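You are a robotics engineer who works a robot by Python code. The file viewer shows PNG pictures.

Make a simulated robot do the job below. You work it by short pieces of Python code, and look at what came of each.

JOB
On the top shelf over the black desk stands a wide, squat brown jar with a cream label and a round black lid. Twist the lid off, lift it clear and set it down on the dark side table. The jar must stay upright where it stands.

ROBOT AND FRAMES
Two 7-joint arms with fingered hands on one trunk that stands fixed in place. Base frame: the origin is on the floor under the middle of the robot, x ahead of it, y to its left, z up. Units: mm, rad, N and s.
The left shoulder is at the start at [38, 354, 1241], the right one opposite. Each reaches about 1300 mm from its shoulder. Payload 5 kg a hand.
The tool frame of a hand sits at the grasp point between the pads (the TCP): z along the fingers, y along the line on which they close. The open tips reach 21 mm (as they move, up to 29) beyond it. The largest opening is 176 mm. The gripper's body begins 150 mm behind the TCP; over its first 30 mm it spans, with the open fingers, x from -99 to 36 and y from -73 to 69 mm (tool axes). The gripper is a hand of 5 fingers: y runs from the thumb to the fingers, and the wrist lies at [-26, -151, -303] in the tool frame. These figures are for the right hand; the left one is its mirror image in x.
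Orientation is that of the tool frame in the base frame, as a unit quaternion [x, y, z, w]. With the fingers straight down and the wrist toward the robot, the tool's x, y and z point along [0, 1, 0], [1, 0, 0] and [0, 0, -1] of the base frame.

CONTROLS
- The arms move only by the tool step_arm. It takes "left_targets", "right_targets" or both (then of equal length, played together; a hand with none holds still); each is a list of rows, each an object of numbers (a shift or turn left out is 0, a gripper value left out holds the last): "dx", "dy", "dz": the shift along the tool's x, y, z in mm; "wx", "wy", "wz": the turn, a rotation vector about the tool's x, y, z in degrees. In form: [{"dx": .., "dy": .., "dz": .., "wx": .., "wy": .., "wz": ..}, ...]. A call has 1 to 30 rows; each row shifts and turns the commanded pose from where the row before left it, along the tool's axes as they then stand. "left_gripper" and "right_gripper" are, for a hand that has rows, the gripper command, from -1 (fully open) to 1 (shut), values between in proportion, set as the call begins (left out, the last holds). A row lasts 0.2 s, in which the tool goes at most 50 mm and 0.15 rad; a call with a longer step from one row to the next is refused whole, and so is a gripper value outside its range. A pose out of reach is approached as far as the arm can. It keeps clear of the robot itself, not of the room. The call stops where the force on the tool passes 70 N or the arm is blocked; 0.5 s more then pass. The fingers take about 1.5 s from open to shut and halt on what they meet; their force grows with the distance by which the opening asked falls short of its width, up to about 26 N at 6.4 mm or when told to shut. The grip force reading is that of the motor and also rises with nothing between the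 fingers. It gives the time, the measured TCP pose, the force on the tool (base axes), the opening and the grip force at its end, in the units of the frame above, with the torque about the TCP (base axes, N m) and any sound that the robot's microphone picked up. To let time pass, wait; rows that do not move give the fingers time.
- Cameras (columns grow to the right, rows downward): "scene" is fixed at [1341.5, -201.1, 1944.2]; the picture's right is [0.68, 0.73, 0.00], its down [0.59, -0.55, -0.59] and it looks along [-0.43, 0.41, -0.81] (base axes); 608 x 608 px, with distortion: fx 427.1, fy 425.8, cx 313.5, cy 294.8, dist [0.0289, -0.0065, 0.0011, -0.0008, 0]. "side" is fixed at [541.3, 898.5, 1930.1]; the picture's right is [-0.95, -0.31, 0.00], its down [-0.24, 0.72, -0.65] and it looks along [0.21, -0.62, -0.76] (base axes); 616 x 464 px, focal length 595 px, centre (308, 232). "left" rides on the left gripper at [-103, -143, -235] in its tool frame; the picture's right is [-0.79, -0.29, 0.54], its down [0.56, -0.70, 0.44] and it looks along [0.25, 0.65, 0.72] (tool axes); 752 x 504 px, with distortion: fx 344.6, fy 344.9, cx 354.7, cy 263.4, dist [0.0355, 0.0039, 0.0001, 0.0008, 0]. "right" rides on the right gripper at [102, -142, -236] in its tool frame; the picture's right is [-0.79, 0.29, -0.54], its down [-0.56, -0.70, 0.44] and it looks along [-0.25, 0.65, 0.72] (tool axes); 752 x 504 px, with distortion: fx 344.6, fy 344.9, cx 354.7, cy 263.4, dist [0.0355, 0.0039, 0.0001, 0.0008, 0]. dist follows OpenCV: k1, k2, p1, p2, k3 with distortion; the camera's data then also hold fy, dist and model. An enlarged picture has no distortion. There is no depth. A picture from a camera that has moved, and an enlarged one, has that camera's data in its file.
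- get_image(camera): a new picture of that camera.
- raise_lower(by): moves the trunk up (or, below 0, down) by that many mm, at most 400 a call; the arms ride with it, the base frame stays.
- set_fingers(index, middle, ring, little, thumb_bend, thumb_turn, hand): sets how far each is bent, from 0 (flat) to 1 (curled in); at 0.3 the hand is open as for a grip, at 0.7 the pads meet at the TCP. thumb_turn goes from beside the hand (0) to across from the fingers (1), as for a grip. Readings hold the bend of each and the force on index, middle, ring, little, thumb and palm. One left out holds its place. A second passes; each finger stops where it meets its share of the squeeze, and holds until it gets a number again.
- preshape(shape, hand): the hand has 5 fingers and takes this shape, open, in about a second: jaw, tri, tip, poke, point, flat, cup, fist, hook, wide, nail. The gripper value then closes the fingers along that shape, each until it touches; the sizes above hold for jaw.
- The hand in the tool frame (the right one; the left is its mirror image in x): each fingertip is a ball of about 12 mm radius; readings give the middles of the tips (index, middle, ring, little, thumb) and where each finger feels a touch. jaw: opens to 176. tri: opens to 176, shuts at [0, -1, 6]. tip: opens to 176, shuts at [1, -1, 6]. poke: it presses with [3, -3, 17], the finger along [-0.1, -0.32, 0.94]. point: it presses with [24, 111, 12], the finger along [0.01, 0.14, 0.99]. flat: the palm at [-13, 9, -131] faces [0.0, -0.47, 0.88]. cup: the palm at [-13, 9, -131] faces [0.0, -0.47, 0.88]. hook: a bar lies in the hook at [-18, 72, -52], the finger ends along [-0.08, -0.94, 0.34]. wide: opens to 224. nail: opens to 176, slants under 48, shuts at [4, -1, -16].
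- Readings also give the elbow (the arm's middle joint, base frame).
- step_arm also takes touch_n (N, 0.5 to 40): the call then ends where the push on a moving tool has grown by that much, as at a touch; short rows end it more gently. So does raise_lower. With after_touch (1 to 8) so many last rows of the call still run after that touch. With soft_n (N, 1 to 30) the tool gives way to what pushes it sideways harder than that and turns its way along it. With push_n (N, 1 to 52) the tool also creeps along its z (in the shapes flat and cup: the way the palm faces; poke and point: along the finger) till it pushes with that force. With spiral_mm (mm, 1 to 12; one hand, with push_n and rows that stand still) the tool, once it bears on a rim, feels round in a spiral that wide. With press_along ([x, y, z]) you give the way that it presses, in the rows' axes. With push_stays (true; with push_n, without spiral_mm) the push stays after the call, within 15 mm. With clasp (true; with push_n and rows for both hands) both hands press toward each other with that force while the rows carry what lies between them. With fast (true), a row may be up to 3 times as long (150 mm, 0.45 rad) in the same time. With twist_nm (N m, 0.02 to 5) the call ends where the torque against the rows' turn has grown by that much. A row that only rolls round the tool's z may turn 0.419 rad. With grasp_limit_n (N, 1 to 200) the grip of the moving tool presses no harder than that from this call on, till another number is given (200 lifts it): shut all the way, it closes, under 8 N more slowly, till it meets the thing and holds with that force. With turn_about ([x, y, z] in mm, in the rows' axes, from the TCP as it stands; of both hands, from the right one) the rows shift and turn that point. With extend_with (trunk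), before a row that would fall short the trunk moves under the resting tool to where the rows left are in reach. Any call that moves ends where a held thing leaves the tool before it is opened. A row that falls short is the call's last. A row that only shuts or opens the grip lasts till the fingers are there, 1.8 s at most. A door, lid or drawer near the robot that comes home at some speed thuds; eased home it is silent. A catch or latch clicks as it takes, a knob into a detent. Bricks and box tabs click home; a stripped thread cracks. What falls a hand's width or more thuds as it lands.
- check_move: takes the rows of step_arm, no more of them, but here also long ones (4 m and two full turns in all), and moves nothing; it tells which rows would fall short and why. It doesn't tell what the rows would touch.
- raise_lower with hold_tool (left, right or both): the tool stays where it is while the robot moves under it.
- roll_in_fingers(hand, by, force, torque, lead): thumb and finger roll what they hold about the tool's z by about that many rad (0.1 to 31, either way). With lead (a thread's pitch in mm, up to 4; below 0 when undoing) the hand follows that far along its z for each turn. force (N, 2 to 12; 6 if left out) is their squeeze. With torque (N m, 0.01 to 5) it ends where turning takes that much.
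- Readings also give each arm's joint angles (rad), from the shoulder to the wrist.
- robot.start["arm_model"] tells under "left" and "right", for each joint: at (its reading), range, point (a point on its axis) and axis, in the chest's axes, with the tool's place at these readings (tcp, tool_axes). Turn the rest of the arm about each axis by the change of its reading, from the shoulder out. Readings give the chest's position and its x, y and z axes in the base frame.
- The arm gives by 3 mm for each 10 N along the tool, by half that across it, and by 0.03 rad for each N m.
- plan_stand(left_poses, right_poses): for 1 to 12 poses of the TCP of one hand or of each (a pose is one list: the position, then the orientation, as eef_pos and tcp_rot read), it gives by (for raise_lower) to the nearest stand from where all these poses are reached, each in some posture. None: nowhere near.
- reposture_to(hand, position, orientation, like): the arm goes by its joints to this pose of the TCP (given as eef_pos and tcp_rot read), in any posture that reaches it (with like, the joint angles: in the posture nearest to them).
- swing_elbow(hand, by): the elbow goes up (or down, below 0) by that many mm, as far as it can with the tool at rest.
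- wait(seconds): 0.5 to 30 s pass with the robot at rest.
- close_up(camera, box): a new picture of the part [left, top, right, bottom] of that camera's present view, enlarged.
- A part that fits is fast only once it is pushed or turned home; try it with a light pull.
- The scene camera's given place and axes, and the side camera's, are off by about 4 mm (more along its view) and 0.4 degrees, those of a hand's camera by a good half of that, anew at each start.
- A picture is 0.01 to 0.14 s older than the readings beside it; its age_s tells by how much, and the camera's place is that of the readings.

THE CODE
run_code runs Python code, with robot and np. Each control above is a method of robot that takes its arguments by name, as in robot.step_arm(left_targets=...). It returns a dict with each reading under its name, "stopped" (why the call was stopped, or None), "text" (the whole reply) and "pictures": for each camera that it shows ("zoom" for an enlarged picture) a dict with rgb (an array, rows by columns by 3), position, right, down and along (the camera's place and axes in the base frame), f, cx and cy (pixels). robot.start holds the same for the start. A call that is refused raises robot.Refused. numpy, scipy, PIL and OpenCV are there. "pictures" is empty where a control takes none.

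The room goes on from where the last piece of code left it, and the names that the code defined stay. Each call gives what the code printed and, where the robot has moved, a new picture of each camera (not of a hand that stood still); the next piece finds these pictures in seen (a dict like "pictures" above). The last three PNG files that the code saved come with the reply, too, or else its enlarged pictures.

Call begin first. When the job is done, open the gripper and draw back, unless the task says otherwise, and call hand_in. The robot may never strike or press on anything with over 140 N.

Request:
begin()

```text
The code runs in /workdir/runs/start0.
time_s: 0.0
left_eef_pos: [539.2, 722.3, 1357.6]
left_tcp_rot: [0.707, 0.707, 0.001, 0.0]
left_force: [1.2, 0.1, -0.4]
left_torque: [0.0, 0.04, 0.02]
left_finger_gap: 175.5
left_grip_force: 0.1
left_shape: jaw
left_bend: [0.3, 0.3, 0.3, 0.3, 0.3, 0.97]
left_finger forces: [0.1, 0.0, 0.0, 0.1, 0.0, 0.0]
left_fingertips: [[-10.5, 100.4, 5.4], [19.2, 100.1, 7.3], [47.7, 101.5, -0.3], [74.5, 97.4, -31.7], [0.9, -101.3, 4.4]]
left_joint angles: [0.38, 1.758, 0.475, 1.773, 1.765, -1.651, 0.286]
left_elbow: [35.3, 840.7, 1355.8]
right_eef_pos: [812.3, 25.8, 1329.6]
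right_tcp_rot: [0.707, 0.707, -0.001, 0.002]
right_force: [0.1, 0.7, 0.3]
right_torque: [0.01, 0.01, -0.01]
right_finger_gap: 175.5
right_grip_force: 0.0
right_shape: jaw
right_bend: [0.3, 0.3, 0.3, 0.3, 0.3, 0.97]
right_finger forces: [0.0, 0.0, 0.1, 0.0, 0.0, 0.1]
right_fingertips: [[11.1, 99.9, 5.7], [-19.5, 100.1, 7.1], [-48.4, 101.2, 0.4], [-75.3, 97.8, -32.9], [0.2, -101.6, 4.4]]
right_joint angles: [2.096, 0.161, -1.367, 1.318, -1.812, 1.682, -2.019]
right_elbow: [484.4, -401.0, 1467.6]
trunk travel left (down, up): [-400.0, 401.0]
chest position: [35.7, 0.1, 1241.5]
chest axes: [[0.9964, 0.0003, -0.0845], [-0.0003, 1.0, -0.0002], [0.0845, 0.0002, 0.9964]]
at 0 s; pictures: scene, right, left, side
```

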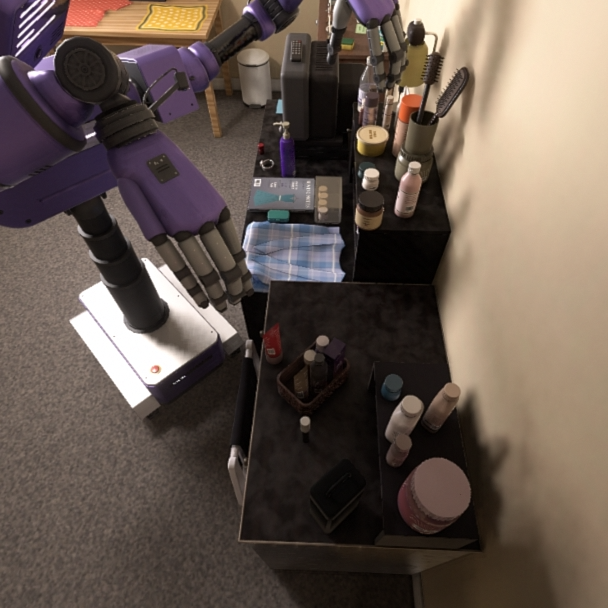

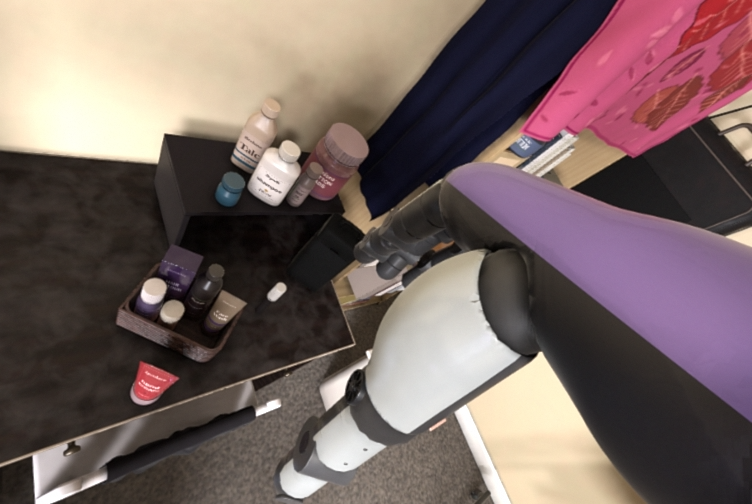

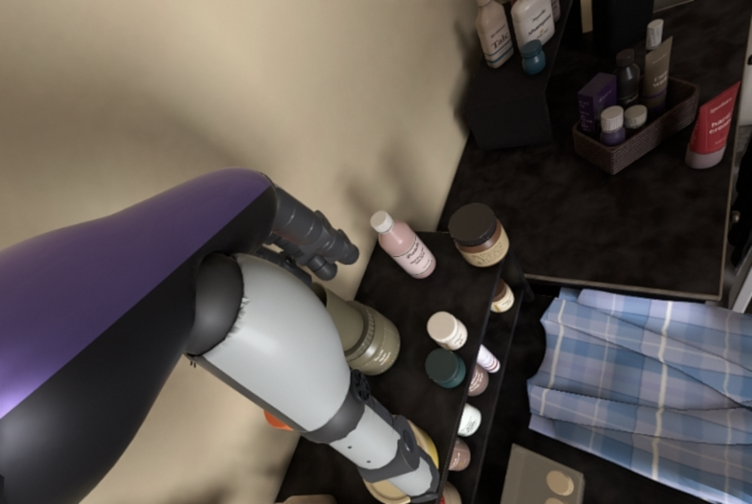

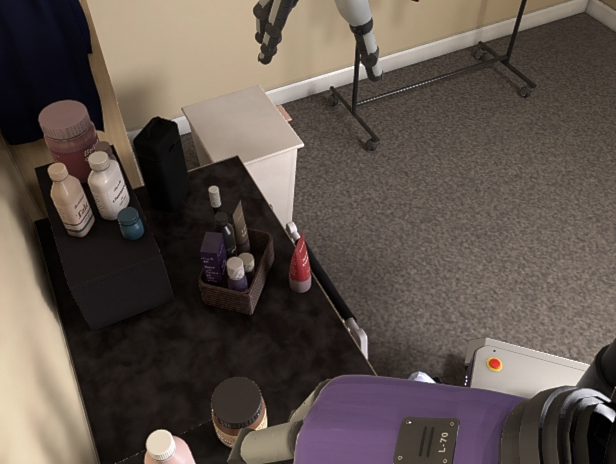

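```python
print(robot.start.keys())
for k,v in robot.start['pictures'].items():
    print(k,{a:(b if a!='rgb' else b.shape) for a,b in v.items()})
print(robot.start['arm_model'])
from PIL import Image
r=robot.close_up(camera='scene',box=[320,100,470,250]); Image.fromarray(r['pictures']['zoom']['rgb']).save('a.png')
print({a:(b if a!='rgb' else b.shape) for a,b in r['pictures']['zoom'].items()})
z1=r['pictures']['zoom']
r=robot.close_up(camera='left',box=[350,160,570,380]); Image.fromarray(r['pictures']['zoom']['rgb']).save('b.png')
z2=r['pictures']['zoom']
r=robot.close_up(camera='side',box=[130,340,300,464]); Image.fromarray(r['pictures']['zoom']['rgb']).save('c.png')
z3=r['pictures']['zoom']
print(z2['rgb'].shape,z3['rgb'].shape)
```

```text
dict_keys(['stopped', 'text', 'time_s', 'left_eef_pos', 'left_tcp_rot', 'left_force', 'left_torque', 'left_finger_gap', 'left_grip_force', 'left_shape', 'left_bend', 'left_finger forces', 'left_fingertips', 'left_joint angles', 'left_elbow', 'right_eef_pos', 'right_tcp_rot', 'right_force', 'right_torque', 'right_finger_gap', 'right_grip_force', 'right_shape', 'right_bend', 'right_finger forces', 'right_fingertips', 'right_joint angles', 'right_elbow', 'trunk travel left (down, up)', 'chest position', 'chest axes', 'pictures', 'arm_model'])
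scene {'position': array([1341.5, -201.1, 1944.2]), 'right': array([0.6845, 0.7291, 0.    ]), 'down': array([ 0.5875, -0.5516, -0.5921]), 'along': array([-0.4317,  0.4053, -0.8059]), 'f': 427.1, 'cx': 313.5, 'cy': 294.8, 'fy': 425.8, 'dist': array([ 0.0289, -0.0065,  0.0011, -0.0008,  0.    ]), 'model': 'radial', 'age_s': 0.03, 'rgb': (608, 608, 3)}
right {'position': array([ 670.4,  130.5, 1565.3]), 'right': array([ 0.2875, -0.7902,  0.5412]), 'down': array([-0.7025, -0.558 , -0.4417]), 'along': array([ 0.6511, -0.2532, -0.7155]), 'f': 344.6, 'cx': 354.7, 'cy': 263.4, 'fy': 344.9, 'dist': array([0.0355, 0.0039, 0.0001, 0.0008, 0.    ]), 'model': 'radial', 'age_s': 0.029, 'rgb': (504, 752, 3)}
left {'position': array([ 396.7,  618.5, 1592.2]), 'right': array([-0.2852, -0.791 , -0.5413]), 'down': array([-0.7048,  0.5558, -0.4409]), 'along': array([ 0.6497,  0.2558, -0.7159]), 'f': 344.6, 'cx': 354.7, 'cy': 263.4, 'fy': 344.9, 'dist': array([0.0355, 0.0039, 0.0001, 0.0008, 0.    ]), 'model': 'radial', 'age_s': 0.056, 'rgb': (504, 752, 3)}
side {'position': array([ 541.3,  898.5, 1930.1]), 'right': array([-0.9492, -0.3146,  0.    ]), 'down': array([-0.2381,  0.7184, -0.6536]), 'along': array([ 0.2056, -0.6205, -0.7568]), 'f': 595.4, 'cx': 308.0, 'cy': 232.0, 'age_s': 0.036, 'rgb': (464, 616, 3)}
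{'left': {'at': [0.37996, 1.75755, 0.47543, 1.7736, 1.76505, -1.65108, 0.28571], 'range': [[-1.15192, 2.96706], [-0.40143, 2.56563], [-2.56563, 2.56563], [0.03491, 2.51327], [-2.86234, 2.86234], [-2.00713, 2.00713], [-3.00197, 3.00197]], 'point': [[2.1, 268.2, -0.5], [2.1, 353.9, -0.5], [-8.5, 501.1, 25.2], [-9.6, 841.3, 112.9], [88.3, 834.6, 228.9], [291.7, 746.4, 450.4], [329.0, 746.5, 409.9]], 'axis': [[0.0, -1.0, -0.0002], [0.9233, -0.0001, 0.3841], [0.0713, -0.9826, -0.1716], [0.7582, 0.1652, -0.6307], [-0.6492, 0.2813, -0.7067], [-0.2059, -0.9594, -0.1927], [-0.6778, -0.0022, 0.7352]], 'slides': [False, False, False, False, False, False, False], 'tcp': [471.7, 720.9, 164.1], 'tool_axes': [[-0.0014, 1.0, 0.0017], [0.9951, 0.0012, 0.0988], [0.0988, 0.0018, -0.9951]]}, 'right': {'at': [2.09544, 0.16057, -1.36572, 1.31807, -1.81165, 1.6832, -2.01917], 'range': [[-1.15192, 2.96706], [-0.40143, 2.56563], [-2.56563, 2.56563], [0.03491, 2.51327], [-2.86234, 2.86234], [-2.00713, 2.00713], [-3.00197, 3.00197]], 'point': [[2.2, -268.6, -0.6], [2.2, -354.3, -0.6], [129.0, -378.3, 75.2], [426.2, -398.6, 261.7], [491.5, -281.1, 332.5], [566.9, -0.4, 449.6], [604.2, -0.5, 409.1]], 'axis': [[0.0, -1.0, -0.0002], [0.5133, 0.0002, -0.8582], [0.8472, -0.1599, 0.5067], [-0.5305, -0.2011, 0.8235], [0.2406, 0.8958, 0.3738], [-0.6628, 0.433, -0.6109], [0.6776, -0.0004, -0.7355]], 'slides': [False, False, False, False, False, False, False], 'tcp': [746.7, 25.6, 163.2], 'tool_axes': [[-0.0002, 1.0, -0.0007], [0.9951, 0.0003, 0.0985], [0.0985, -0.0007, -0.9951]]}}
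{'position': array([1341.5, -201.1, 1944.2]), 'right': array([0.6845, 0.7291, 0.    ]), 'down': array([ 0.5875, -0.5516, -0.5921]), 'along': array([-0.4317,  0.4053, -0.8059]), 'f': 1734.2, 'cx': -26.2, 'cy': 790.1, 'age_s': 0.03, 'rgb': (608, 608, 3)}
(503, 752, 3) (464, 616, 3)
at 0 s; pictures: a.png, b.png, c.png
```

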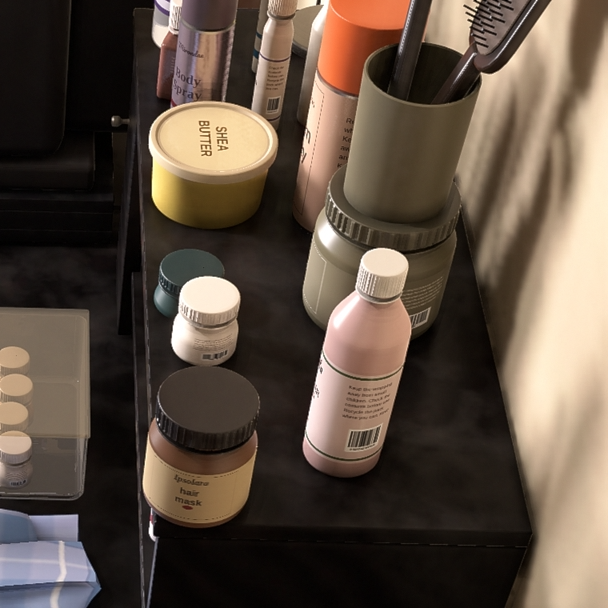

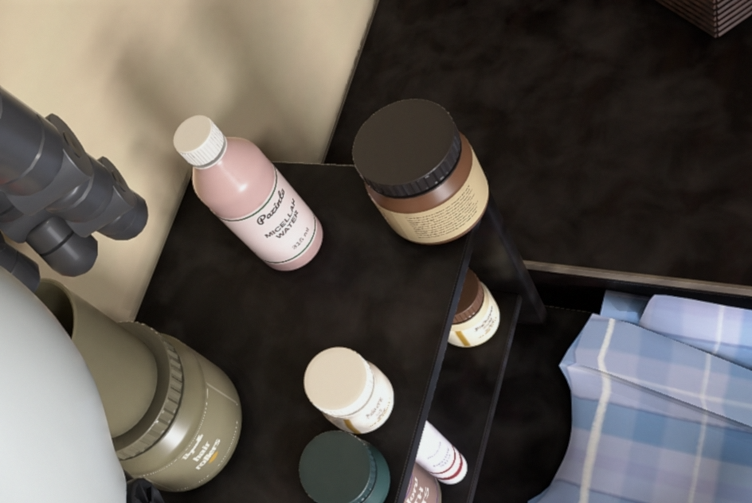

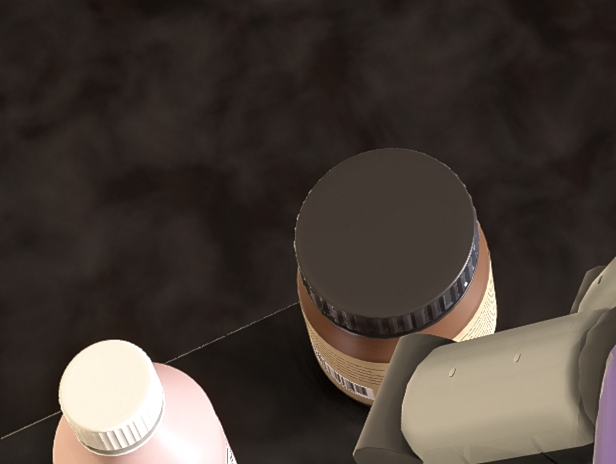

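```python
import cv2
from scipy.spatial.transform import Rotation as Ro
from scipy.optimize import least_squares
np.set_printoptions(precision=3,suppress=True,linewidth=150)
def KD(c):
    K=np.array([[c['f'],0,c['cx']],[0,c.get('fy',c['f']),c['cy']],[0,0,1.]])
    return K,np.array(c.get('dist',np.zeros(5)),float)
def ray(c,u,v):
    K,D=KD(c)
    p=cv2.undistortPoints(np.array([[[u,v]]],float),K,D)[0,0]
    d=c['right']*p[0]+c['down']*p[1]+c['along']
    return np.array(c['position'],float),d/np.linalg.norm(d)
def proj(c,P):
    P=np.atleast_2d(np.array(P,float))-c['position']
    Q=np.stack([P@c['right'],P@c['down'],P@c['along']],1)
    K,D=KD(c)
    return cv2.projectPoints(Q,np.zeros(3),np.zeros(3),K,D)[0][:,0]
def tri(*obs):
    A=np.zeros((3,3));b=np.zeros(3);rs=[]
    for c,u,v in obs:
        o,d=ray(c,u,v);M=np.eye(3)-np.outer(d,d);A+=M;b+=M@o;rs.append((o,M))
    p=np.linalg.solve(A,b)
    return p,[round(float(np.linalg.norm(M@(p-o))),1) for o,M in rs]
def atz(c,u,v,z):
    o,d=ray(c,u,v);return o+d*(z-o[2])/d[2]
S=robot.start['pictures']
print('lid',tri((z1,208,399),(z2,405,140),(z3,385,233)))
print('pink cap',tri((z1,384,262),(z2,196,135),(z3,107,386)))
print('white',tri((z1,210,296),(z2,336,378)))
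print('green',tri((z1,191,266),(z2,335,464)))
print('shelf corner back',tri((z1,531,536),(z2,203,165)))
print('table corner',tri((S['scene'],270,281),(S['left'],722,299)))
print('table corner far',tri((S['scene'],240,540),(S['right'],355,344),(S['side'],238,156)))
```

```text
lid (array([ 759.353,  572.432, 1115.495]), [1.0, 2.0, 2.2])
pink cap (array([ 805.502,  687.88 , 1197.682]), [1.0, 2.9, 3.0])
white (array([ 649.256,  705.581, 1072.013]), [0.8, 0.8])
green (array([ 601.856,  737.085, 1058.232]), [0.7, 0.7])
shelf corner back (array([ 954.599,  732.599, 1010.616]), [1.2, 1.2])
table corner (array([574.541, 312.995, 784.968]), [0.1, 0.1])
table corner far (array([1126.545, -232.671,  799.038]), [1.4, 3.4, 2.9])
at 0 s; pictures: none, as the robot has not moved
```

```python
def bright(img,g=0.55):
    return (255*(img/255.)**g).astype(np.uint8)
r=robot.close_up(camera='scene',box=[330,170,420,260]); z4=r['pictures']['zoom']; Image.fromarray(bright(z4['rgb'])).save('a.png')
r=robot.close_up(camera='left',box=[420,190,560,300]); z5=r['pictures']['zoom']; Image.fromarray(bright(z5['rgb'])).save('b.png')
Image.fromarray(bright(S['scene']['rgb'])).resize((1216,1216),Image.LANCZOS).save('c.png')
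```

```text
at 0 s; pictures: a.png, b.png, c.png
```

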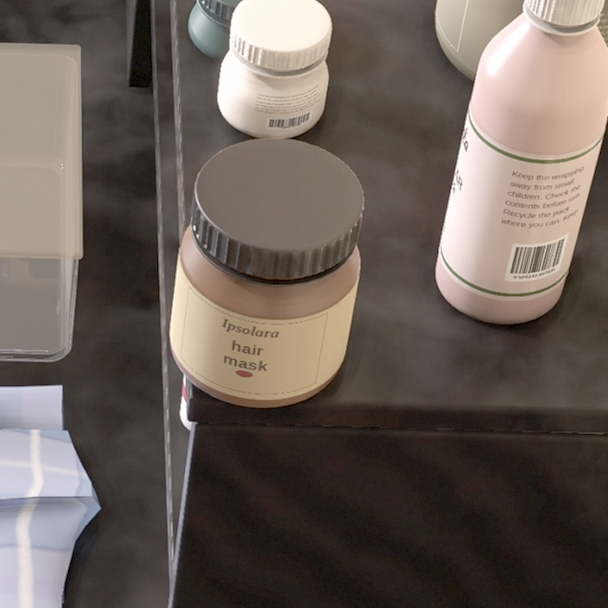

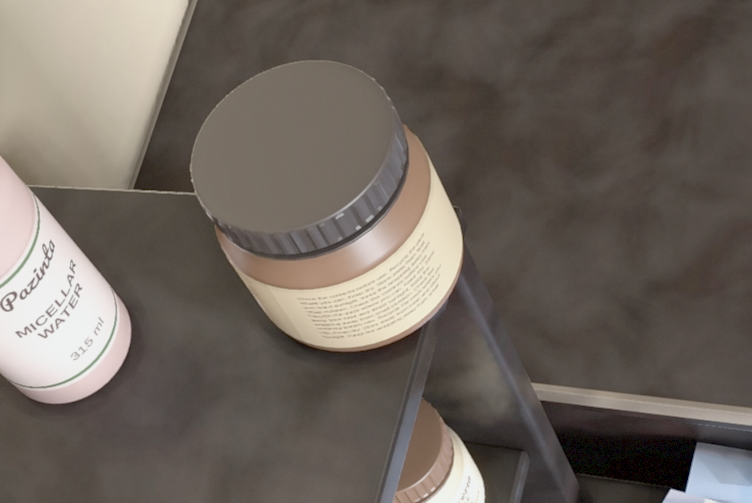

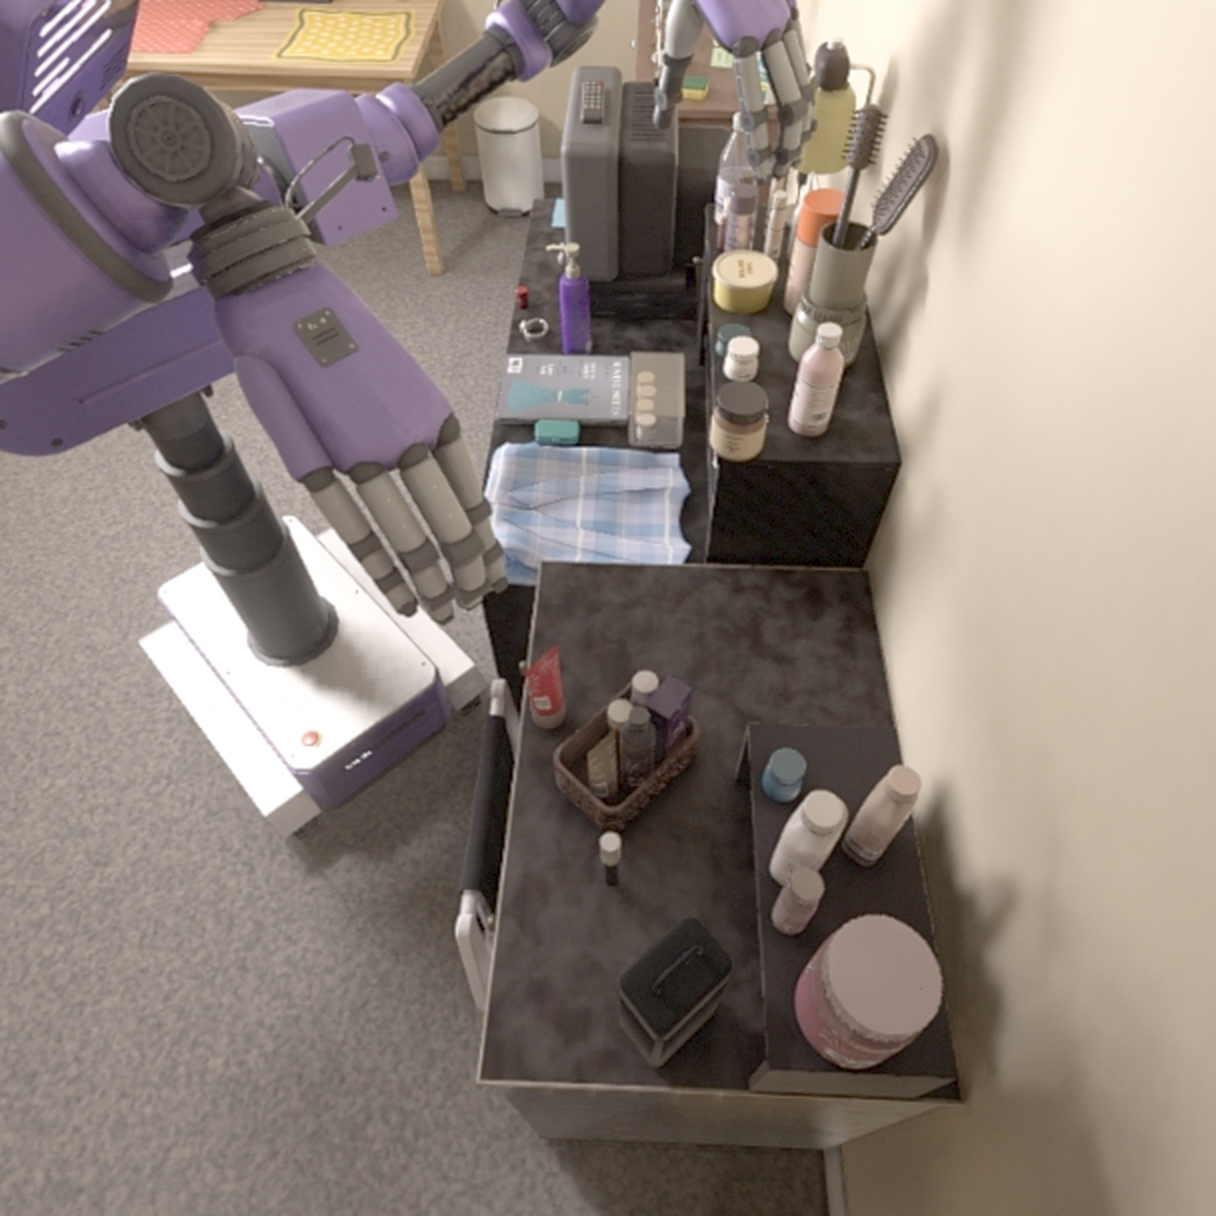

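```python
def fitcirc(obs,x0):
    def res(x):
        out=[]
        for c,pts in obs:
            for u,v in pts:
                p=atz(c,u,v,x[2]); out.append(np.hypot(p[0]-x[0],p[1]-x[1])-x[3])
        return out
    s=least_squares(res,x0);return s.x,np.round(s.fun,1)
o4=[(280,139),(235,148),(205,168),(195,195),(212,226),(250,246),(285,249),(330,240),(357,218),(364,195),(350,165),(320,146)]
o5=[(318,60),(270,71),(222,102),(197,140),(191,175),(205,210),(240,230),(280,232),(335,212),(380,175),(400,135),(388,95),(355,67)]
o3=[(392,148),(340,162),(305,200),(295,245),(312,288),(345,311),(380,317),(430,301),(465,265),(475,222),(462,183),(430,157)]
print(fitcirc([(z4,o4),(z5,o5),(z3,o3)],[759,572,1115,38]))
print(fitcirc([(z4,o4),(z5,o5)],[759,572,1115,38]))
print(fitcirc([(z3,o3),(z5,o5)],[759,572,1115,38]))
for zz in (1010,1015,1020,1025):
  print(zz,[atz(z4,*p,zz)[:2] for p in [(192,400),(600,414),(181,100)]],[atz(z5,*p,zz)[:2] for p in [(30,186),(190,193),(385,500),(430,330)]])
print([atz(S['scene'],*p,790) for p in [(270,281),(433,284),(240,540),(480,551)]])
```

```text
(array([ 759.47 ,  572.917, 1115.672,   35.947]), array([-0.8, -2.9, -2.2, -0.7, -0.1,  0.1, -0.8, -0.3,  0.4,  1.2,  1.5,  1. , -3.2, -3.1, -1. ,  0.9,  2.8,  4.2,  3.9,  2.8,  0.6,  0.3,  0.3,
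       -2.5, -3.3,  4. ,  3.5,  1.2, -0.8, -2.6, -3.7, -3.8, -3.3, -1. ,  1.1,  2.8,  3.5]))
(array([ 759.207,  575.624, 1113.616,   35.951]), array([-0.5, -1.8, -0.7,  0.7,  1. ,  0.5, -1.1, -1.2, -0.9, -0.1,  0.6,  0.5,  0.2, -0.4, -0. ,  0.2,  0.8,  1.3,  0.6, -0.3, -1.4, -0. ,  1.5,
        0.2,  0.2]))
(array([ 757.329,  573.378, 1118.756,   35.891]), array([ 3.6,  3.9,  2.3,  0.6, -1.3, -2.9, -3.6, -4. , -2.4, -0.5,  1.4,  2.5, -3.4, -3.4, -1.4,  0.5,  2.3,  3.9,  3.6,  2.6,  0.6,  0.3,  0.4,
       -2.4, -3.3]))
1010 [array([753.12 , 539.706]), array([885.405, 667.678]), array([606.305, 687.843])] [array([904.352, 670.977]), array([846.791, 612.532]), array([673.938, 619.644]), array([725.057, 568.951])]
1015 [array([756.269, 535.741]), array([887.846, 663.028]), array([610.24 , 683.086])] [array([899.992, 670.526]), array([842.926, 612.583]), array([671.557, 619.634]), array([722.237, 569.377])]
1020 [array([759.418, 531.776]), array([890.287, 658.378]), array([614.175, 678.328])] [array([895.632, 670.076]), array([839.06 , 612.634]), array([669.176, 619.624]), array([719.417, 569.802])]
1025 [array([762.567, 527.811]), array([892.728, 653.728]), array([618.11, 673.57])] [array([891.272, 669.625]), array([835.195, 612.685]), array([666.795, 619.615]), array([716.597, 570.228])]
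[array([577.98, 310.86, 790.  ]), array([968.768, 708.133, 790.   ]), array([1125.803, -234.035,  790.   ]), array([1521.367,  156.865,  790.   ])]
at 0 s; pictures: none, as the robot has not moved
```

```python
def show(r,h=('left','right'),full=False):
    print('t',r['time_s'],'stopped',r['stopped'])
    for s in h:
        ks=['eef_pos','tcp_rot','force','torque','finger_gap','grip_force','finger forces']+(['bend','fingertips','joint angles','elbow'] if full else [])
        print(s,{k:np.array(r[s+'_'+k]).tolist() for k in ks if s+'_'+k in r})
r=robot.preshape(shape='tri',hand='right'); print(r['text'])
r=robot.step_arm(right_targets=[{}]*5,right_gripper=0.15); print(r['text'])
```

```text
time_s: 0.9
left_eef_pos: [539.6, 722.5, 1357.3]
left_tcp_rot: [0.707, 0.707, 0.0, -0.001]
left_force: [-0.8, -0.1, 0.1]
left_torque: [0.01, -0.03, 0.0]
left_finger_gap: 175.5
left_grip_force: 0.1
left_shape: jaw
left_bend: [0.3, 0.3, 0.3, 0.3, 0.3, 0.97]
left_finger forces: [0.0, 0.0, 0.0, 0.0, 0.0, 0.0]
left_fingertips: [[-10.5, 100.4, 5.4], [19.2, 100.1, 7.3], [47.7, 101.5, -0.3], [74.5, 97.4, -31.7], [0.9, -101.3, 4.4]]
left_joint angles: [0.379, 1.761, 0.471, 1.772, 1.768, -1.648, 0.284]
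left_elbow: [35.5, 839.5, 1352.5]
right_eef_pos: [812.8, 26.2, 1330.2]
right_tcp_rot: [0.708, 0.707, -0.002, 0.002]
right_force: [0.3, 0.1, 1.3]
right_torque: [-0.05, 0.0, -0.02]
right_finger_gap: 174.1
right_grip_force: 0.1
right_shape: tri
right_bend: [0.31, 0.3, 0.94, 0.93, 0.31, 0.97]
right_finger forces: [0.0, 0.0, 0.0, 0.0, 0.0, 0.0]
right_fingertips: [[14.8, 98.2, 6.3], [-14.9, 100.2, 7.2], [-44.6, -12.8, -93.7], [-64.5, -16.1, -97.8], [0.2, -101.6, 4.4]]
right_joint angles: [2.096, 0.161, -1.367, 1.316, -1.812, 1.686, -2.019]
right_elbow: [482.3, -397.8, 1467.7]
trunk travel left (down, up): [-400.0, 401.0]
chest position: [35.4, 0.2, 1241.5]
chest axes: [[0.9964, 0.0003, -0.0843], [-0.0003, 1.0, -0.0002], [0.0843, 0.0002, 0.9964]]
time_s: 4.3
left_eef_pos: [539.6, 722.4, 1357.4]
left_tcp_rot: [0.707, 0.707, 0.001, 0.0]
left_force: [0.5, 0.4, 0.3]
left_mean force: [0.03, -0.09, 0.15]
left_torque: [0.01, -0.04, 0.01]
left_finger_gap: 175.5
left_grip_force: 0.0
left_shape: jaw
left_bend: [0.3, 0.3, 0.3, 0.3, 0.3, 0.97]
left_finger forces: [0.0, 0.1, 0.0, 0.0, 0.0, 0.1]
left_fingertips: [[-10.5, 100.4, 5.4], [19.2, 100.1, 7.3], [47.7, 101.5, -0.3], [74.5, 97.4, -31.7], [0.9, -101.3, 4.4]]
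left_joint angles: [0.38, 1.759, 0.471, 1.772, 1.766, -1.648, 0.284]
left_elbow: [35.5, 839.5, 1352.5]
right_eef_pos: [811.2, 25.2, 1329.7]
right_tcp_rot: [0.707, 0.707, -0.001, 0.002]
right_force: [-0.4, 0.3, 0.4]
right_mean force: [0.0, 0.01, -0.01]
right_torque: [0.0, -0.07, -0.01]
right_finger_gap: 73.9
right_grip_force: 0.0
right_shape: tri
right_bend: [0.53, 0.53, 0.95, 0.96, 0.53, 1.0]
right_finger forces: [0.0, 0.0, 0.0, 0.0, 0.0, 0.1]
right_fingertips: [[15.1, 49.0, 6.8], [-14.8, 49.7, 6.4], [-44.0, -11.4, -97.1], [-63.2, -13.8, -107.9], [-0.5, -51.3, 5.6]]
right_joint angles: [2.096, 0.162, -1.365, 1.321, -1.81, 1.686, -2.018]
right_elbow: [482.3, -399.1, 1466.1]
right joints allow a turn about the tool's z of: [1.047, -0.873]
trunk travel left (down, up): [-400.0, 401.0]
chest position: [35.4, 0.1, 1241.5]
chest axes: [[0.9964, 0.0003, -0.0843], [-0.0003, 1.0, -0.0001], [0.0843, 0.0002, 0.9964]]
at 4 s; pictures: scene, right, side
```

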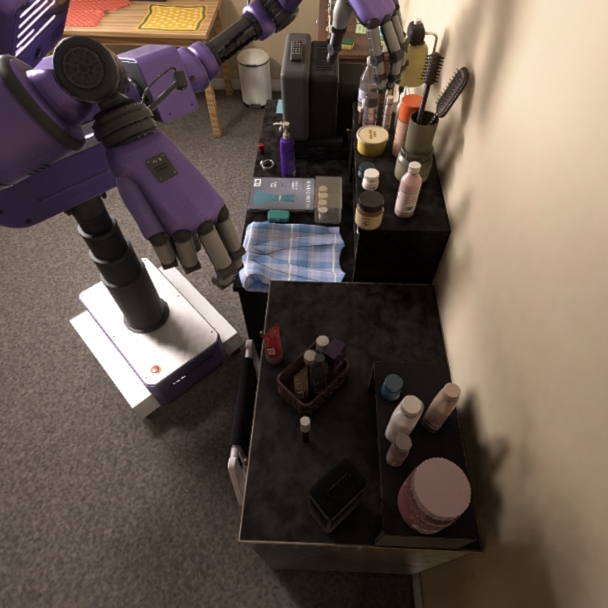

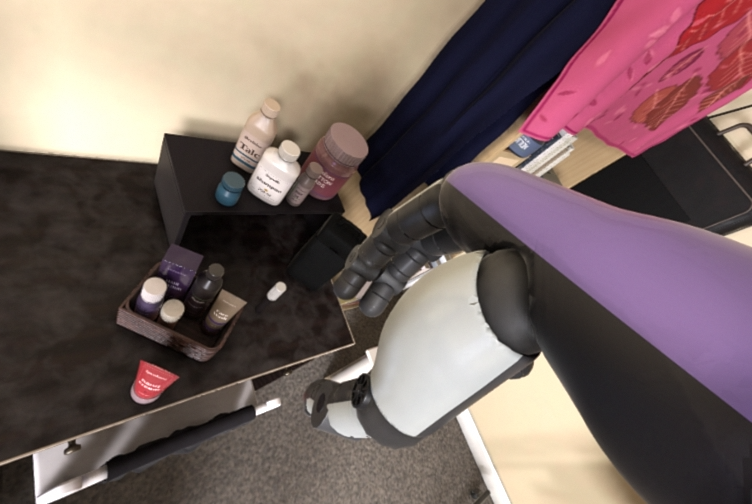

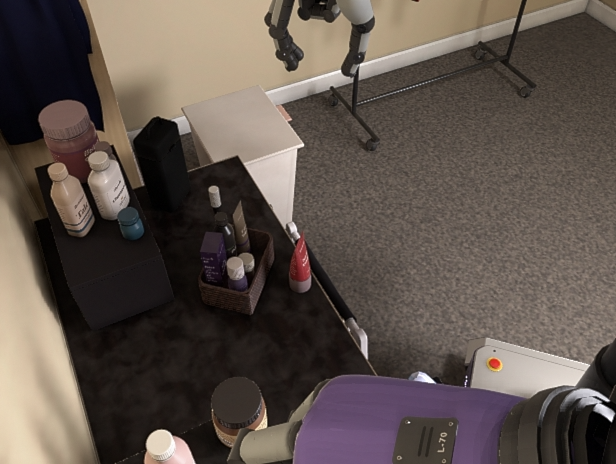

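```python
r=robot.close_up(camera='scene',box=[90,130,270,310]); h1=r['pictures']['zoom']; Image.fromarray(bright(h1['rgb'],0.7)).save('a.png')
r=robot.close_up(camera='side',box=[250,0,390,105]); h2=r['pictures']['zoom']; Image.fromarray(bright(h2['rgb'],0.7)).save('b.png')
r=robot.close_up(camera='scene',box=[320,0,490,170]); h3=r['pictures']['zoom']; Image.fromarray(bright(h3['rgb'],0.7)).save('c.png')
```

```text
at 4 s; pictures: a.png, b.png, c.png
```

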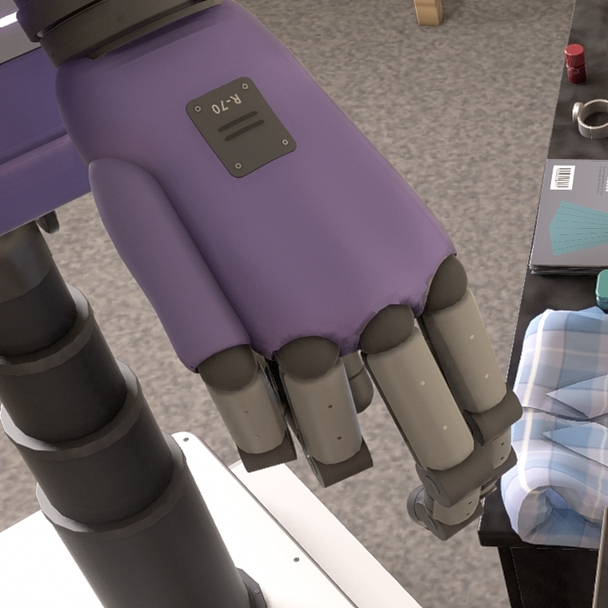

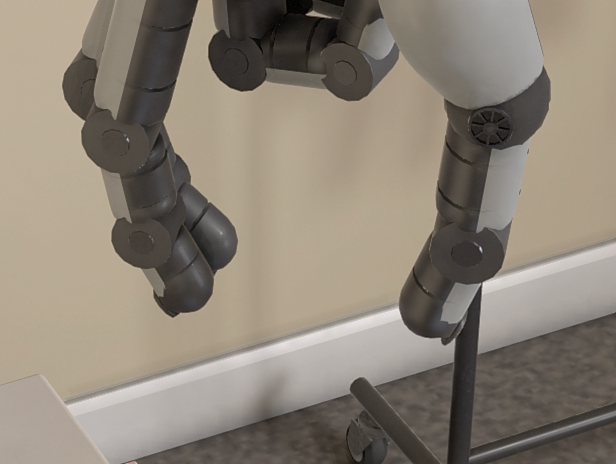

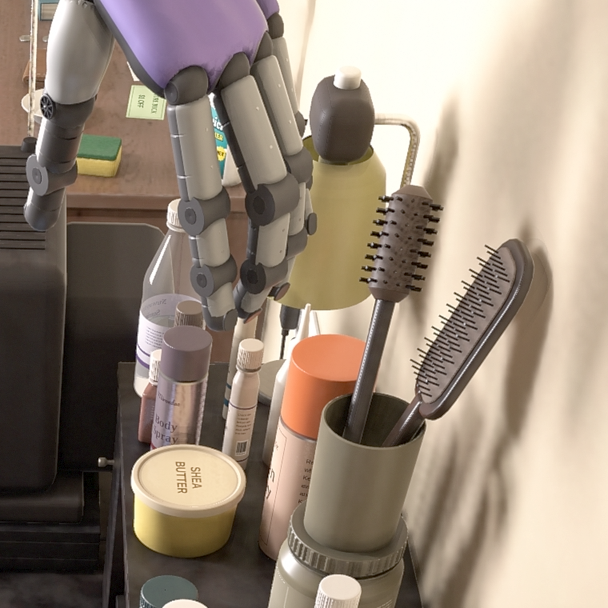

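```python
J=np.array([759.3,574.5,0]); T=np.array([1,-1,0])/2**.5; N=np.array([1,1,0])/2**.5; UP=np.array([0,0,1.])
def room(p): p=np.array(p,float); return np.array([(p-J)@T,(p-J)@N,p[2]])
def base(t,n,z): return J+t*T+n*N+z*UP
def pose(r,s): return np.array(r[s+'_eef_pos'],float),Ro.from_quat(r[s+'_tcp_rot'])
last=robot.wait(seconds=0.5)
p,R=pose(last,'right')
def intool(c,u,v,x,p=p,R=R):
    o,d=ray(c,u,v);o=R.inv().apply(o-p);d=R.inv().apply(d);return o+d*(x-o[0])/d[0]
for nm,u,v,x in [('idx tip',187,287,15),('idx dip',141,243,28),('idx pip',115,143,28),('ring pip',236,63,-32),('ring dip',343,73,-32),('th tip',428,310,0),('th ip',467,253,14),('th mp',491,127,16)]:
    print(nm,intool(h2,u,v,x))
for nm,u,v,x in [('idx mcp',448,270,20),('mid mcp',388,320,-15),('ring mcp',308,358,-48),('lit mcp',228,372,-78),('lit pip',270,460,-72),('ring pip',345,470,-46),('mid pip',452,485,-15)]:
    print(nm,intool(h1,u,v,x))
# olive jar base
for u,v in [(305,300),(375,350),(450,290)]: print(room(atz(z1,u,v,1022)))
for u,v in [(240,420),(215,470),(170,490)]: print(room(atz(z2,u,v,1022)))
for nm,u,v in [('cup rim',372,420),('round brush top',415,190),('flat brush top',518,243),('orange',330,360)]:
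    print(nm,[room(atz(h3,u,v,z)).round().tolist() for z in (1200,1250,1300,1350,1400,1450)])
```

```text
idx tip [15.    43.382  4.883]
idx dip [ 28.     57.473 -20.467]
idx pip [ 28.     66.567 -62.238]
ring pip [-32.     37.957 -68.2  ]
ring dip [-32.     -5.842 -71.773]
th tip [  0.    -53.165   4.708]
th ip [ 14.    -70.666 -33.581]
th mp [ 16.    -76.787 -88.896]
idx mcp [  20.      57.868 -144.732]
mid mcp [ -15.      55.244 -133.541]
ring mcp [ -48.      28.196 -111.068]
lit mcp [ -78.      -0.507 -100.914]
lit pip [-72.    -11.987 -20.16 ]
ring pip [-46.     19.964 -18.455]
mid pip [-15.     77.535 -31.22 ]
[-232.057  101.616 1022.   ]
[-170.142  153.189 1022.   ]
[-249.038  224.031 1022.   ]
[-211.416  107.063 1022.   ]
[-255.19   114.109 1022.   ]
[-282.248  148.001 1022.   ]
cup rim [[-277.0, 166.0, 1200.0], [-194.0, 146.0, 1250.0], [-111.0, 125.0, 1300.0], [-27.0, 105.0, 1350.0], [56.0, 85.0, 1400.0], [139.0, 64.0, 1450.0]]
round brush top [[-700.0, 261.0, 1200.0], [-589.0, 234.0, 1250.0], [-477.0, 208.0, 1300.0], [-366.0, 181.0, 1350.0], [-254.0, 154.0, 1400.0], [-142.0, 127.0, 1450.0]]
flat brush top [[-593.0, 347.0, 1200.0], [-488.0, 314.0, 1250.0], [-384.0, 282.0, 1300.0], [-280.0, 249.0, 1350.0], [-175.0, 217.0, 1400.0], [-71.0, 184.0, 1450.0]]
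orange [[-372.0, 140.0, 1200.0], [-283.0, 121.0, 1250.0], [-193.0, 103.0, 1300.0], [-104.0, 84.0, 1350.0], [-14.0, 66.0, 1400.0], [75.0, 47.0, 1450.0]]
at 5 s; pictures: scene, side
```

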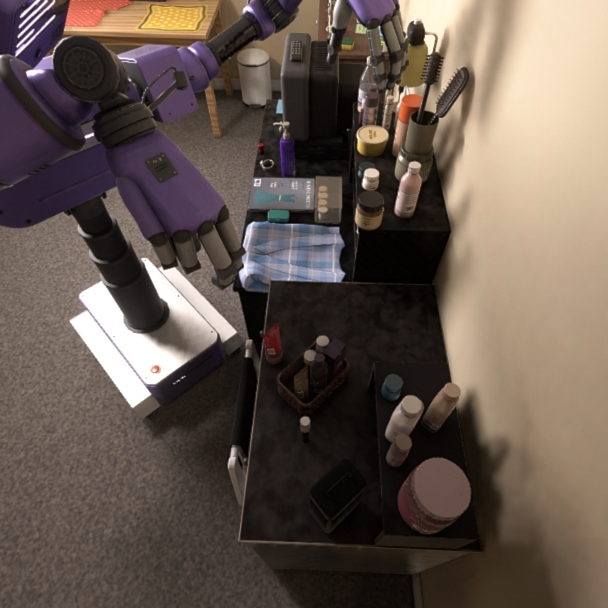

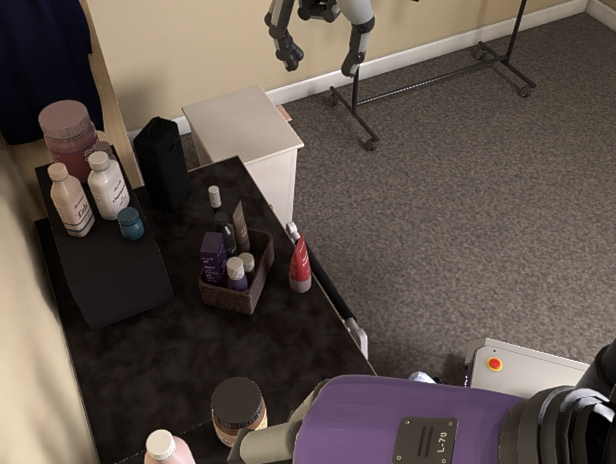

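```python
def Rside(a,tilt=0):
    a=np.radians(a); z=np.array([np.cos(a),np.sin(a),0]); x=UP.copy(); y=np.cross(z,x)
    return Ro.from_matrix(np.stack([x,y,z],1))*Ro.from_euler('y',-tilt,degrees=True)
def Rtop(f):
    f=np.radians(f); y=np.array([np.cos(f),np.sin(f),0]); z=-UP; x=np.cross(y,z)
    return Ro.from_matrix(np.stack([x,y,z],1))
def PL(p,R): return [float(v) for v in p]+[float(v) for v in R.as_quat()]
def rel(p0,R0,p1,R1):
    d=R0.inv().apply(p1-p0); w=(R0.inv()*R1).as_rotvec(degrees=True)
    return dict(dx=float(d[0]),dy=float(d[1]),dz=float(d[2]),wx=float(w[0]),wy=float(w[1]),wz=float(w[2]))
for a in (45,55,65,75,90,105):
    R1=Rside(a); p1=J+UP*1050-R1.apply([0,0,6])
    r=robot.plan_stand(right_poses=[PL(p1,R1),PL(p1-R1.apply([0,0,120]),R1)])
    print(a,r['text'])
    r=robot.check_move(right_targets=[rel(*pose(last,'right'),p1,R1)]); print('   ',r['text'])
for f in (-60,-45,0,30,60):
    r=robot.check_move(left_targets=[rel(*pose(last,'left'),J+UP*1250,Rtop(f)),dict(dz=140)]); print(f,'   ',r['text'])
```

```text
45 by: None
    right hand would fall short: row 1 (row 1: joint 2, 5 at its end (1 is at the shoulder); short by 117.0 mm and 0.332 rad; no clear posture reaches the last pose from here; with extend_with the robot looks for a place from which the rows are in reach)
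right fingertips at the last pose, as now bent (base frame): [[794.0, 542.0, 1067.0], [795.0, 541.0, 1037.0], [677.0, 511.0, 1009.0], [668.0, 505.0, 989.0], [722.0, 611.0, 1052.0]]
55 by: None
    right hand would fall short: row 1 (row 1: joint 2, 5 at its end (1 is at the shoulder); short by 91.0 mm and 0.244 rad; no clear posture reaches the last pose from here; it does with the tool turned by [0.0, 0.0, 0.524] rad about the base axes; with extend_with the robot looks for a place from which the rows are in reach)
right fingertips at the last pose, as now bent (base frame): [[799.0, 548.0, 1067.0], [800.0, 548.0, 1037.0], [690.0, 498.0, 1009.0], [682.0, 490.0, 989.0], [716.0, 604.0, 1052.0]]
65 by: None
    right hand would fall short: row 1 (row 1: the arm would meet the robot's body; short by 85.0 mm and 0.227 rad; no clear posture reaches the last pose from here; it does with the tool turned by [0.0, 0.0, 0.262] rad about the base axes; with extend_with the robot looks for a place from which the rows are in reach)
right fingertips at the last pose, as now bent (base frame): [[804.0, 556.0, 1067.0], [805.0, 555.0, 1037.0], [704.0, 487.0, 1009.0], [698.0, 478.0, 989.0], [712.0, 596.0, 1052.0]]
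75 by: -300.0
    right hand would fall short: row 1 (row 1: the arm would meet the robot's body; short by 124.0 mm and 0.314 rad; another posture of the arm reaches the last pose; with extend_with the robot looks for a place from which the rows are in reach)
right fingertips at the last pose, as now bent (base frame): [[806.0, 564.0, 1067.0], [807.0, 564.0, 1037.0], [721.0, 479.0, 1009.0], [716.0, 469.0, 989.0], [709.0, 588.0, 1052.0]]
90 by: -300.0
    right hand would fall short: row 1 (row 1: joint 5 at its end (1 is at the shoulder); short by 102.0 mm and 0.262 rad; another posture of the arm reaches the last pose; with extend_with the robot looks for a place from which the rows are in reach)
right fingertips at the last pose, as now bent (base frame): [[808.0, 577.0, 1067.0], [809.0, 577.0, 1037.0], [747.0, 473.0, 1009.0], [745.0, 462.0, 989.0], [708.0, 575.0, 1052.0]]
105 by: -400.0
    every row is in reach
right fingertips at the last pose, as now bent (base frame): [[806.0, 589.0, 1067.0], [807.0, 590.0, 1037.0], [774.0, 473.0, 1009.0], [775.0, 462.0, 989.0], [710.0, 561.0, 1052.0]]
-60     every row is in reach
left fingertips at the last pose, as now bent (base frame): [[797.0, 482.0, 1104.0], [823.0, 497.0, 1103.0], [849.0, 510.0, 1110.0], [871.0, 527.0, 1142.0], [706.0, 661.0, 1106.0]]
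-45     every row is in reach
left fingertips at the last pose, as now bent (base frame): [[820.0, 495.0, 1104.0], [841.0, 517.0, 1103.0], [862.0, 536.0, 1110.0], [879.0, 558.0, 1142.0], [685.0, 645.0, 1106.0]]
0     every row is in reach
left fingertips at the last pose, as now bent (base frame): [[857.0, 563.0, 1104.0], [857.0, 593.0, 1103.0], [858.0, 622.0, 1110.0], [855.0, 649.0, 1142.0], [656.0, 574.0, 1106.0]]
30     every row is in reach
left fingertips at the last pose, as now bent (base frame): [[849.0, 614.0, 1104.0], [834.0, 640.0, 1103.0], [820.0, 666.0, 1110.0], [804.0, 688.0, 1142.0], [669.0, 523.0, 1106.0]]
60     every row is in reach
left fingertips at the last pose, as now bent (base frame): [[816.0, 655.0, 1104.0], [790.0, 670.0, 1103.0], [766.0, 685.0, 1110.0], [741.0, 696.0, 1142.0], [706.0, 486.0, 1106.0]]
at 5 s; pictures: scene, side
```

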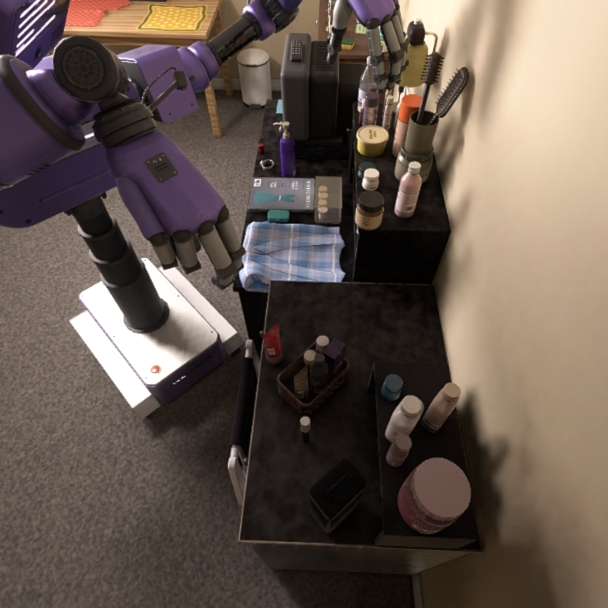

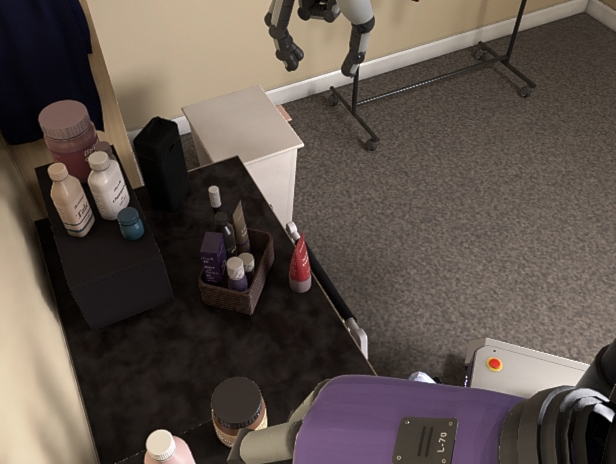

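```python
AM=robot.start['arm_model']
def fk(s,q,r=None):
    r=r or last
    m=AM[s]; Rm=np.eye(3); tr=np.zeros(3); pts=[]
    for i in range(7):
        pt=np.array(m['point'][i]); ax=np.array(m['axis'][i]); ax=ax/np.linalg.norm(ax)
        pts.append(Rm@pt+tr)
        Ri=Ro.from_rotvec(ax*(q[i]-m['at'][i])).as_matrix()
        tr=Rm@(pt-Ri@pt)+tr; Rm=Rm@Ri
    C=np.array(r['chest axes']).T; c=np.array(r['chest position'])
    tcp=C@(Rm@np.array(m['tcp'])+tr)+c
    Rt=Ro.from_matrix(C@Rm@np.array(m['tool_axes']).T)
    return tcp,Rt,np.array([C@x+c for x in pts])
for s in ('left','right'):
    t_,R_,pts=fk(s,last[s+'_joint angles']); print(t_,R_.as_quat(),pose(last,s)[0]);print(pts)
def ik(s,p,R,q0,r=None,w=0.02):
    rg=np.array(AM[s]['range'])
    def f(q):
        t_,R_,_=fk(s,q,r); return np.r_[(t_-p)/100,(R_*R.inv()).as_rotvec()*3,w*(q-q0)]
    o=least_squares(f,np.clip(q0,rg[:,0]+.011,rg[:,1]-.011),bounds=(rg[:,0]+.01,rg[:,1]-.01))
    return o.x,np.linalg.norm(o.fun[:6])
rng=np.random.default_rng(0)
for a in (90,105,115):
    R1=Rside(a); p1=J+UP*1055-R1.apply([0,0,6]); print(a)
    rg=np.array(AM['right']['range'])
    for k in range(10):
        q0=np.array(last['right_joint angles']) if k==0 else rng.uniform(rg[:,0],rg[:,1])
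        q,e=ik('right',p1,R1,q0,w=0.002)
        if e<0.01: print('  ',k,q,fk('right',q)[2][3].round())
# overlay
def circ(c,r,z,n=90): a=np.linspace(0,2*np.pi,n); return np.stack([c[0]+r*np.cos(a),c[1]+r*np.sin(a),np.full(n,z)],1)
def overlay(c,curves,fn,g=0.6):
    im=bright(c['rgb'],g).copy()
    for P in curves:
        for u,v in proj(c,P):
            if abs(u)<5000 and abs(v)<5000: cv2.circle(im,(int(round(u)),int(round(v))),1,(0,255,0),-1)
    Image.fromarray(im).save(fn)
cv=[circ(J,36,1114),circ(J,36,1098),circ(J,41,1078),circ(J,41,1022)]
overlay(z4,cv,'a.png');overlay(z5,cv,'b.png')
```

```text
[ 520.011  721.353 1363.984] [0.707 0.707 0.005 0.004] [ 539.7  722.4 1357.3]
[[  37.47   268.301 1240.798]
 [  37.444  354.001 1240.789]
 [  28.941  501.162 1267.479]
 [  35.105  841.288 1355.28 ]
 [ 142.907  834.742 1462.142]
 [ 365.296  746.868 1664.69 ]
 [ 398.977  746.96  1621.136]]
[ 791.819   25.17  1341.254] [0.707 0.707 0.004 0.005] [ 811.3   25.1 1329.6]
[[  37.722 -268.499 1240.743]
 [  37.748 -354.199 1240.752]
 [ 170.429 -378.358 1305.639]
 [ 482.177 -399.038 1466.57 ]
 [ 552.916 -281.388 1531.673]
 [ 637.266   -0.501 1642.044]
 [ 670.951   -0.649 1598.494]]
90
   1 [ 1.595 -0.364 -2.032  1.044  2.657  0.597  0.775] [ 491. -146. 1203.]
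   2 [ 1.266 -0.294 -1.542  1.044 -0.516 -0.424 -2.992] [ 473. -174. 1071.]
105
   0 [ 1.36  -0.312 -1.632  0.83  -1.906 -0.161 -1.453] [ 483. -166. 1110.]
   1 [ 1.213 -0.324 -1.344  0.83   2.852 -0.078 -0.253] [ 461. -161. 1057.]
   2 [ 1.447 -0.324 -1.804  0.83  -1.627 -0.249 -1.539] [ 489. -161. 1143.]
   5 [ 1.044 -0.391 -0.989  0.83   1.668 -0.233  0.531] [ 421. -135. 1005.]
   8 [ 1.044 -0.391 -0.989  0.83   1.668 -0.233  0.531] [ 421. -135. 1005.]
   9 [ 1.044 -0.391 -0.989  0.83   1.668 -0.233  0.531] [ 421. -135. 1005.]
115
at 5 s; pictures: a.png, b.png
```

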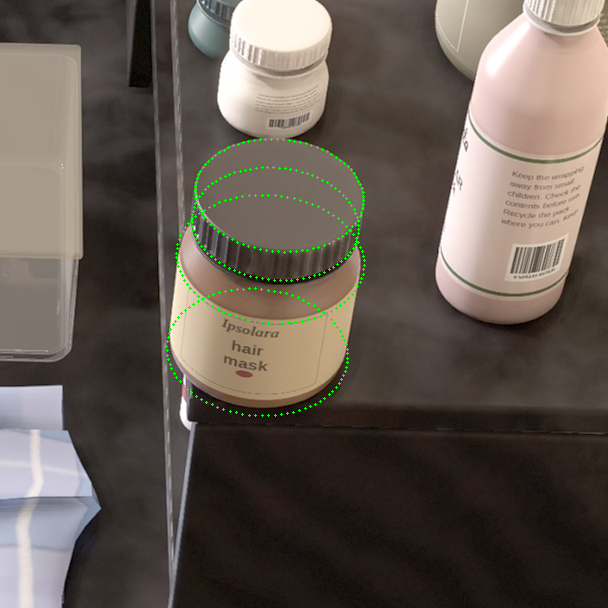

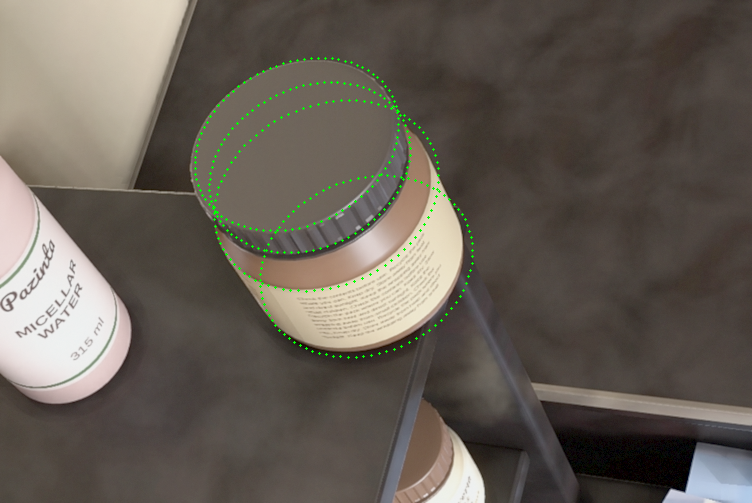

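```python
from scipy.spatial.transform import Slerp
print('tube top',tri((S['scene'],275,325),(S['side'],301,237),(S['right'],158,368)))
print('basket bottle',tri((S['scene'],322,341),(S['side'],235,264),(S['right'],154,288)))
def rows_to(p0,R0,p1,R1,step=30,ang=0.1,n=None):
    n=n or int(max(1,np.ceil(np.linalg.norm(p1-p0)/step),np.ceil((R0.inv()*R1).magnitude()/ang)))
    sl=Slerp([0,1],Ro.concatenate([R0,R1])); out=[]; pp,RR=p0,R0
    for i in range(1,n+1):
        p=p0+(p1-p0)*i/n; R=sl(i/n); out.append(rel(pp,RR,p,R)); pp,RR=p,R
    return out
def goto(s,p1,R1,step=30,ang=0.1,check=False,**kw):
    global last
    rows=rows_to(*pose(last,s),np.array(p1,float),R1,step,ang)
    if check: return robot.check_move(**{s+'_targets':rows})
    for i in range(0,len(rows),30):
        last=robot.step_arm(**{s+'_targets':rows[i:i+30]},**kw)
        if last['stopped']: break
    return last
for a in (95,100,105):
    R1=Rside(a); p1=J+UP*1090-R1.apply([0,0,156])
    rows=rows_to(*pose(last,'right'),p1,R1)
    rows+=[dict(dx=-32),dict(dz=50),dict(dz=50),dict(dz=50)]
    print(a,len(rows),robot.check_move(right_targets=rows)['text'])
```

```text
tube top (array([815.541, 140.647, 973.69 ]), [8.6, 8.8, 3.2])
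basket bottle (array([929.25 , 220.516, 937.072]), [4.7, 2.8, 6.5])
95 20 right hand would fall short: row 20 (row 20: the arm would meet the robot's body; short by 28.0 mm and 0.0 rad; another posture of the arm reaches the last pose; with extend_with the robot looks for a place from which the rows are in reach)
right fingertips at the last pose, as now bent (base frame): [[807.0, 581.0, 1075.0], [808.0, 581.0, 1045.0], [756.0, 472.0, 1017.0], [755.0, 461.0, 997.0], [708.0, 570.0, 1061.0]]
100 20 every row is in reach
right fingertips at the last pose, as now bent (base frame): [[807.0, 585.0, 1076.0], [808.0, 586.0, 1046.0], [765.0, 472.0, 1017.0], [765.0, 461.0, 997.0], [709.0, 566.0, 1060.0]]
105 20 every row is in reach
right fingertips at the last pose, as now bent (base frame): [[806.0, 589.0, 1076.0], [807.0, 590.0, 1046.0], [774.0, 473.0, 1017.0], [775.0, 462.0, 997.0], [710.0, 562.0, 1061.0]]
at 5 s; pictures: scene, side
```

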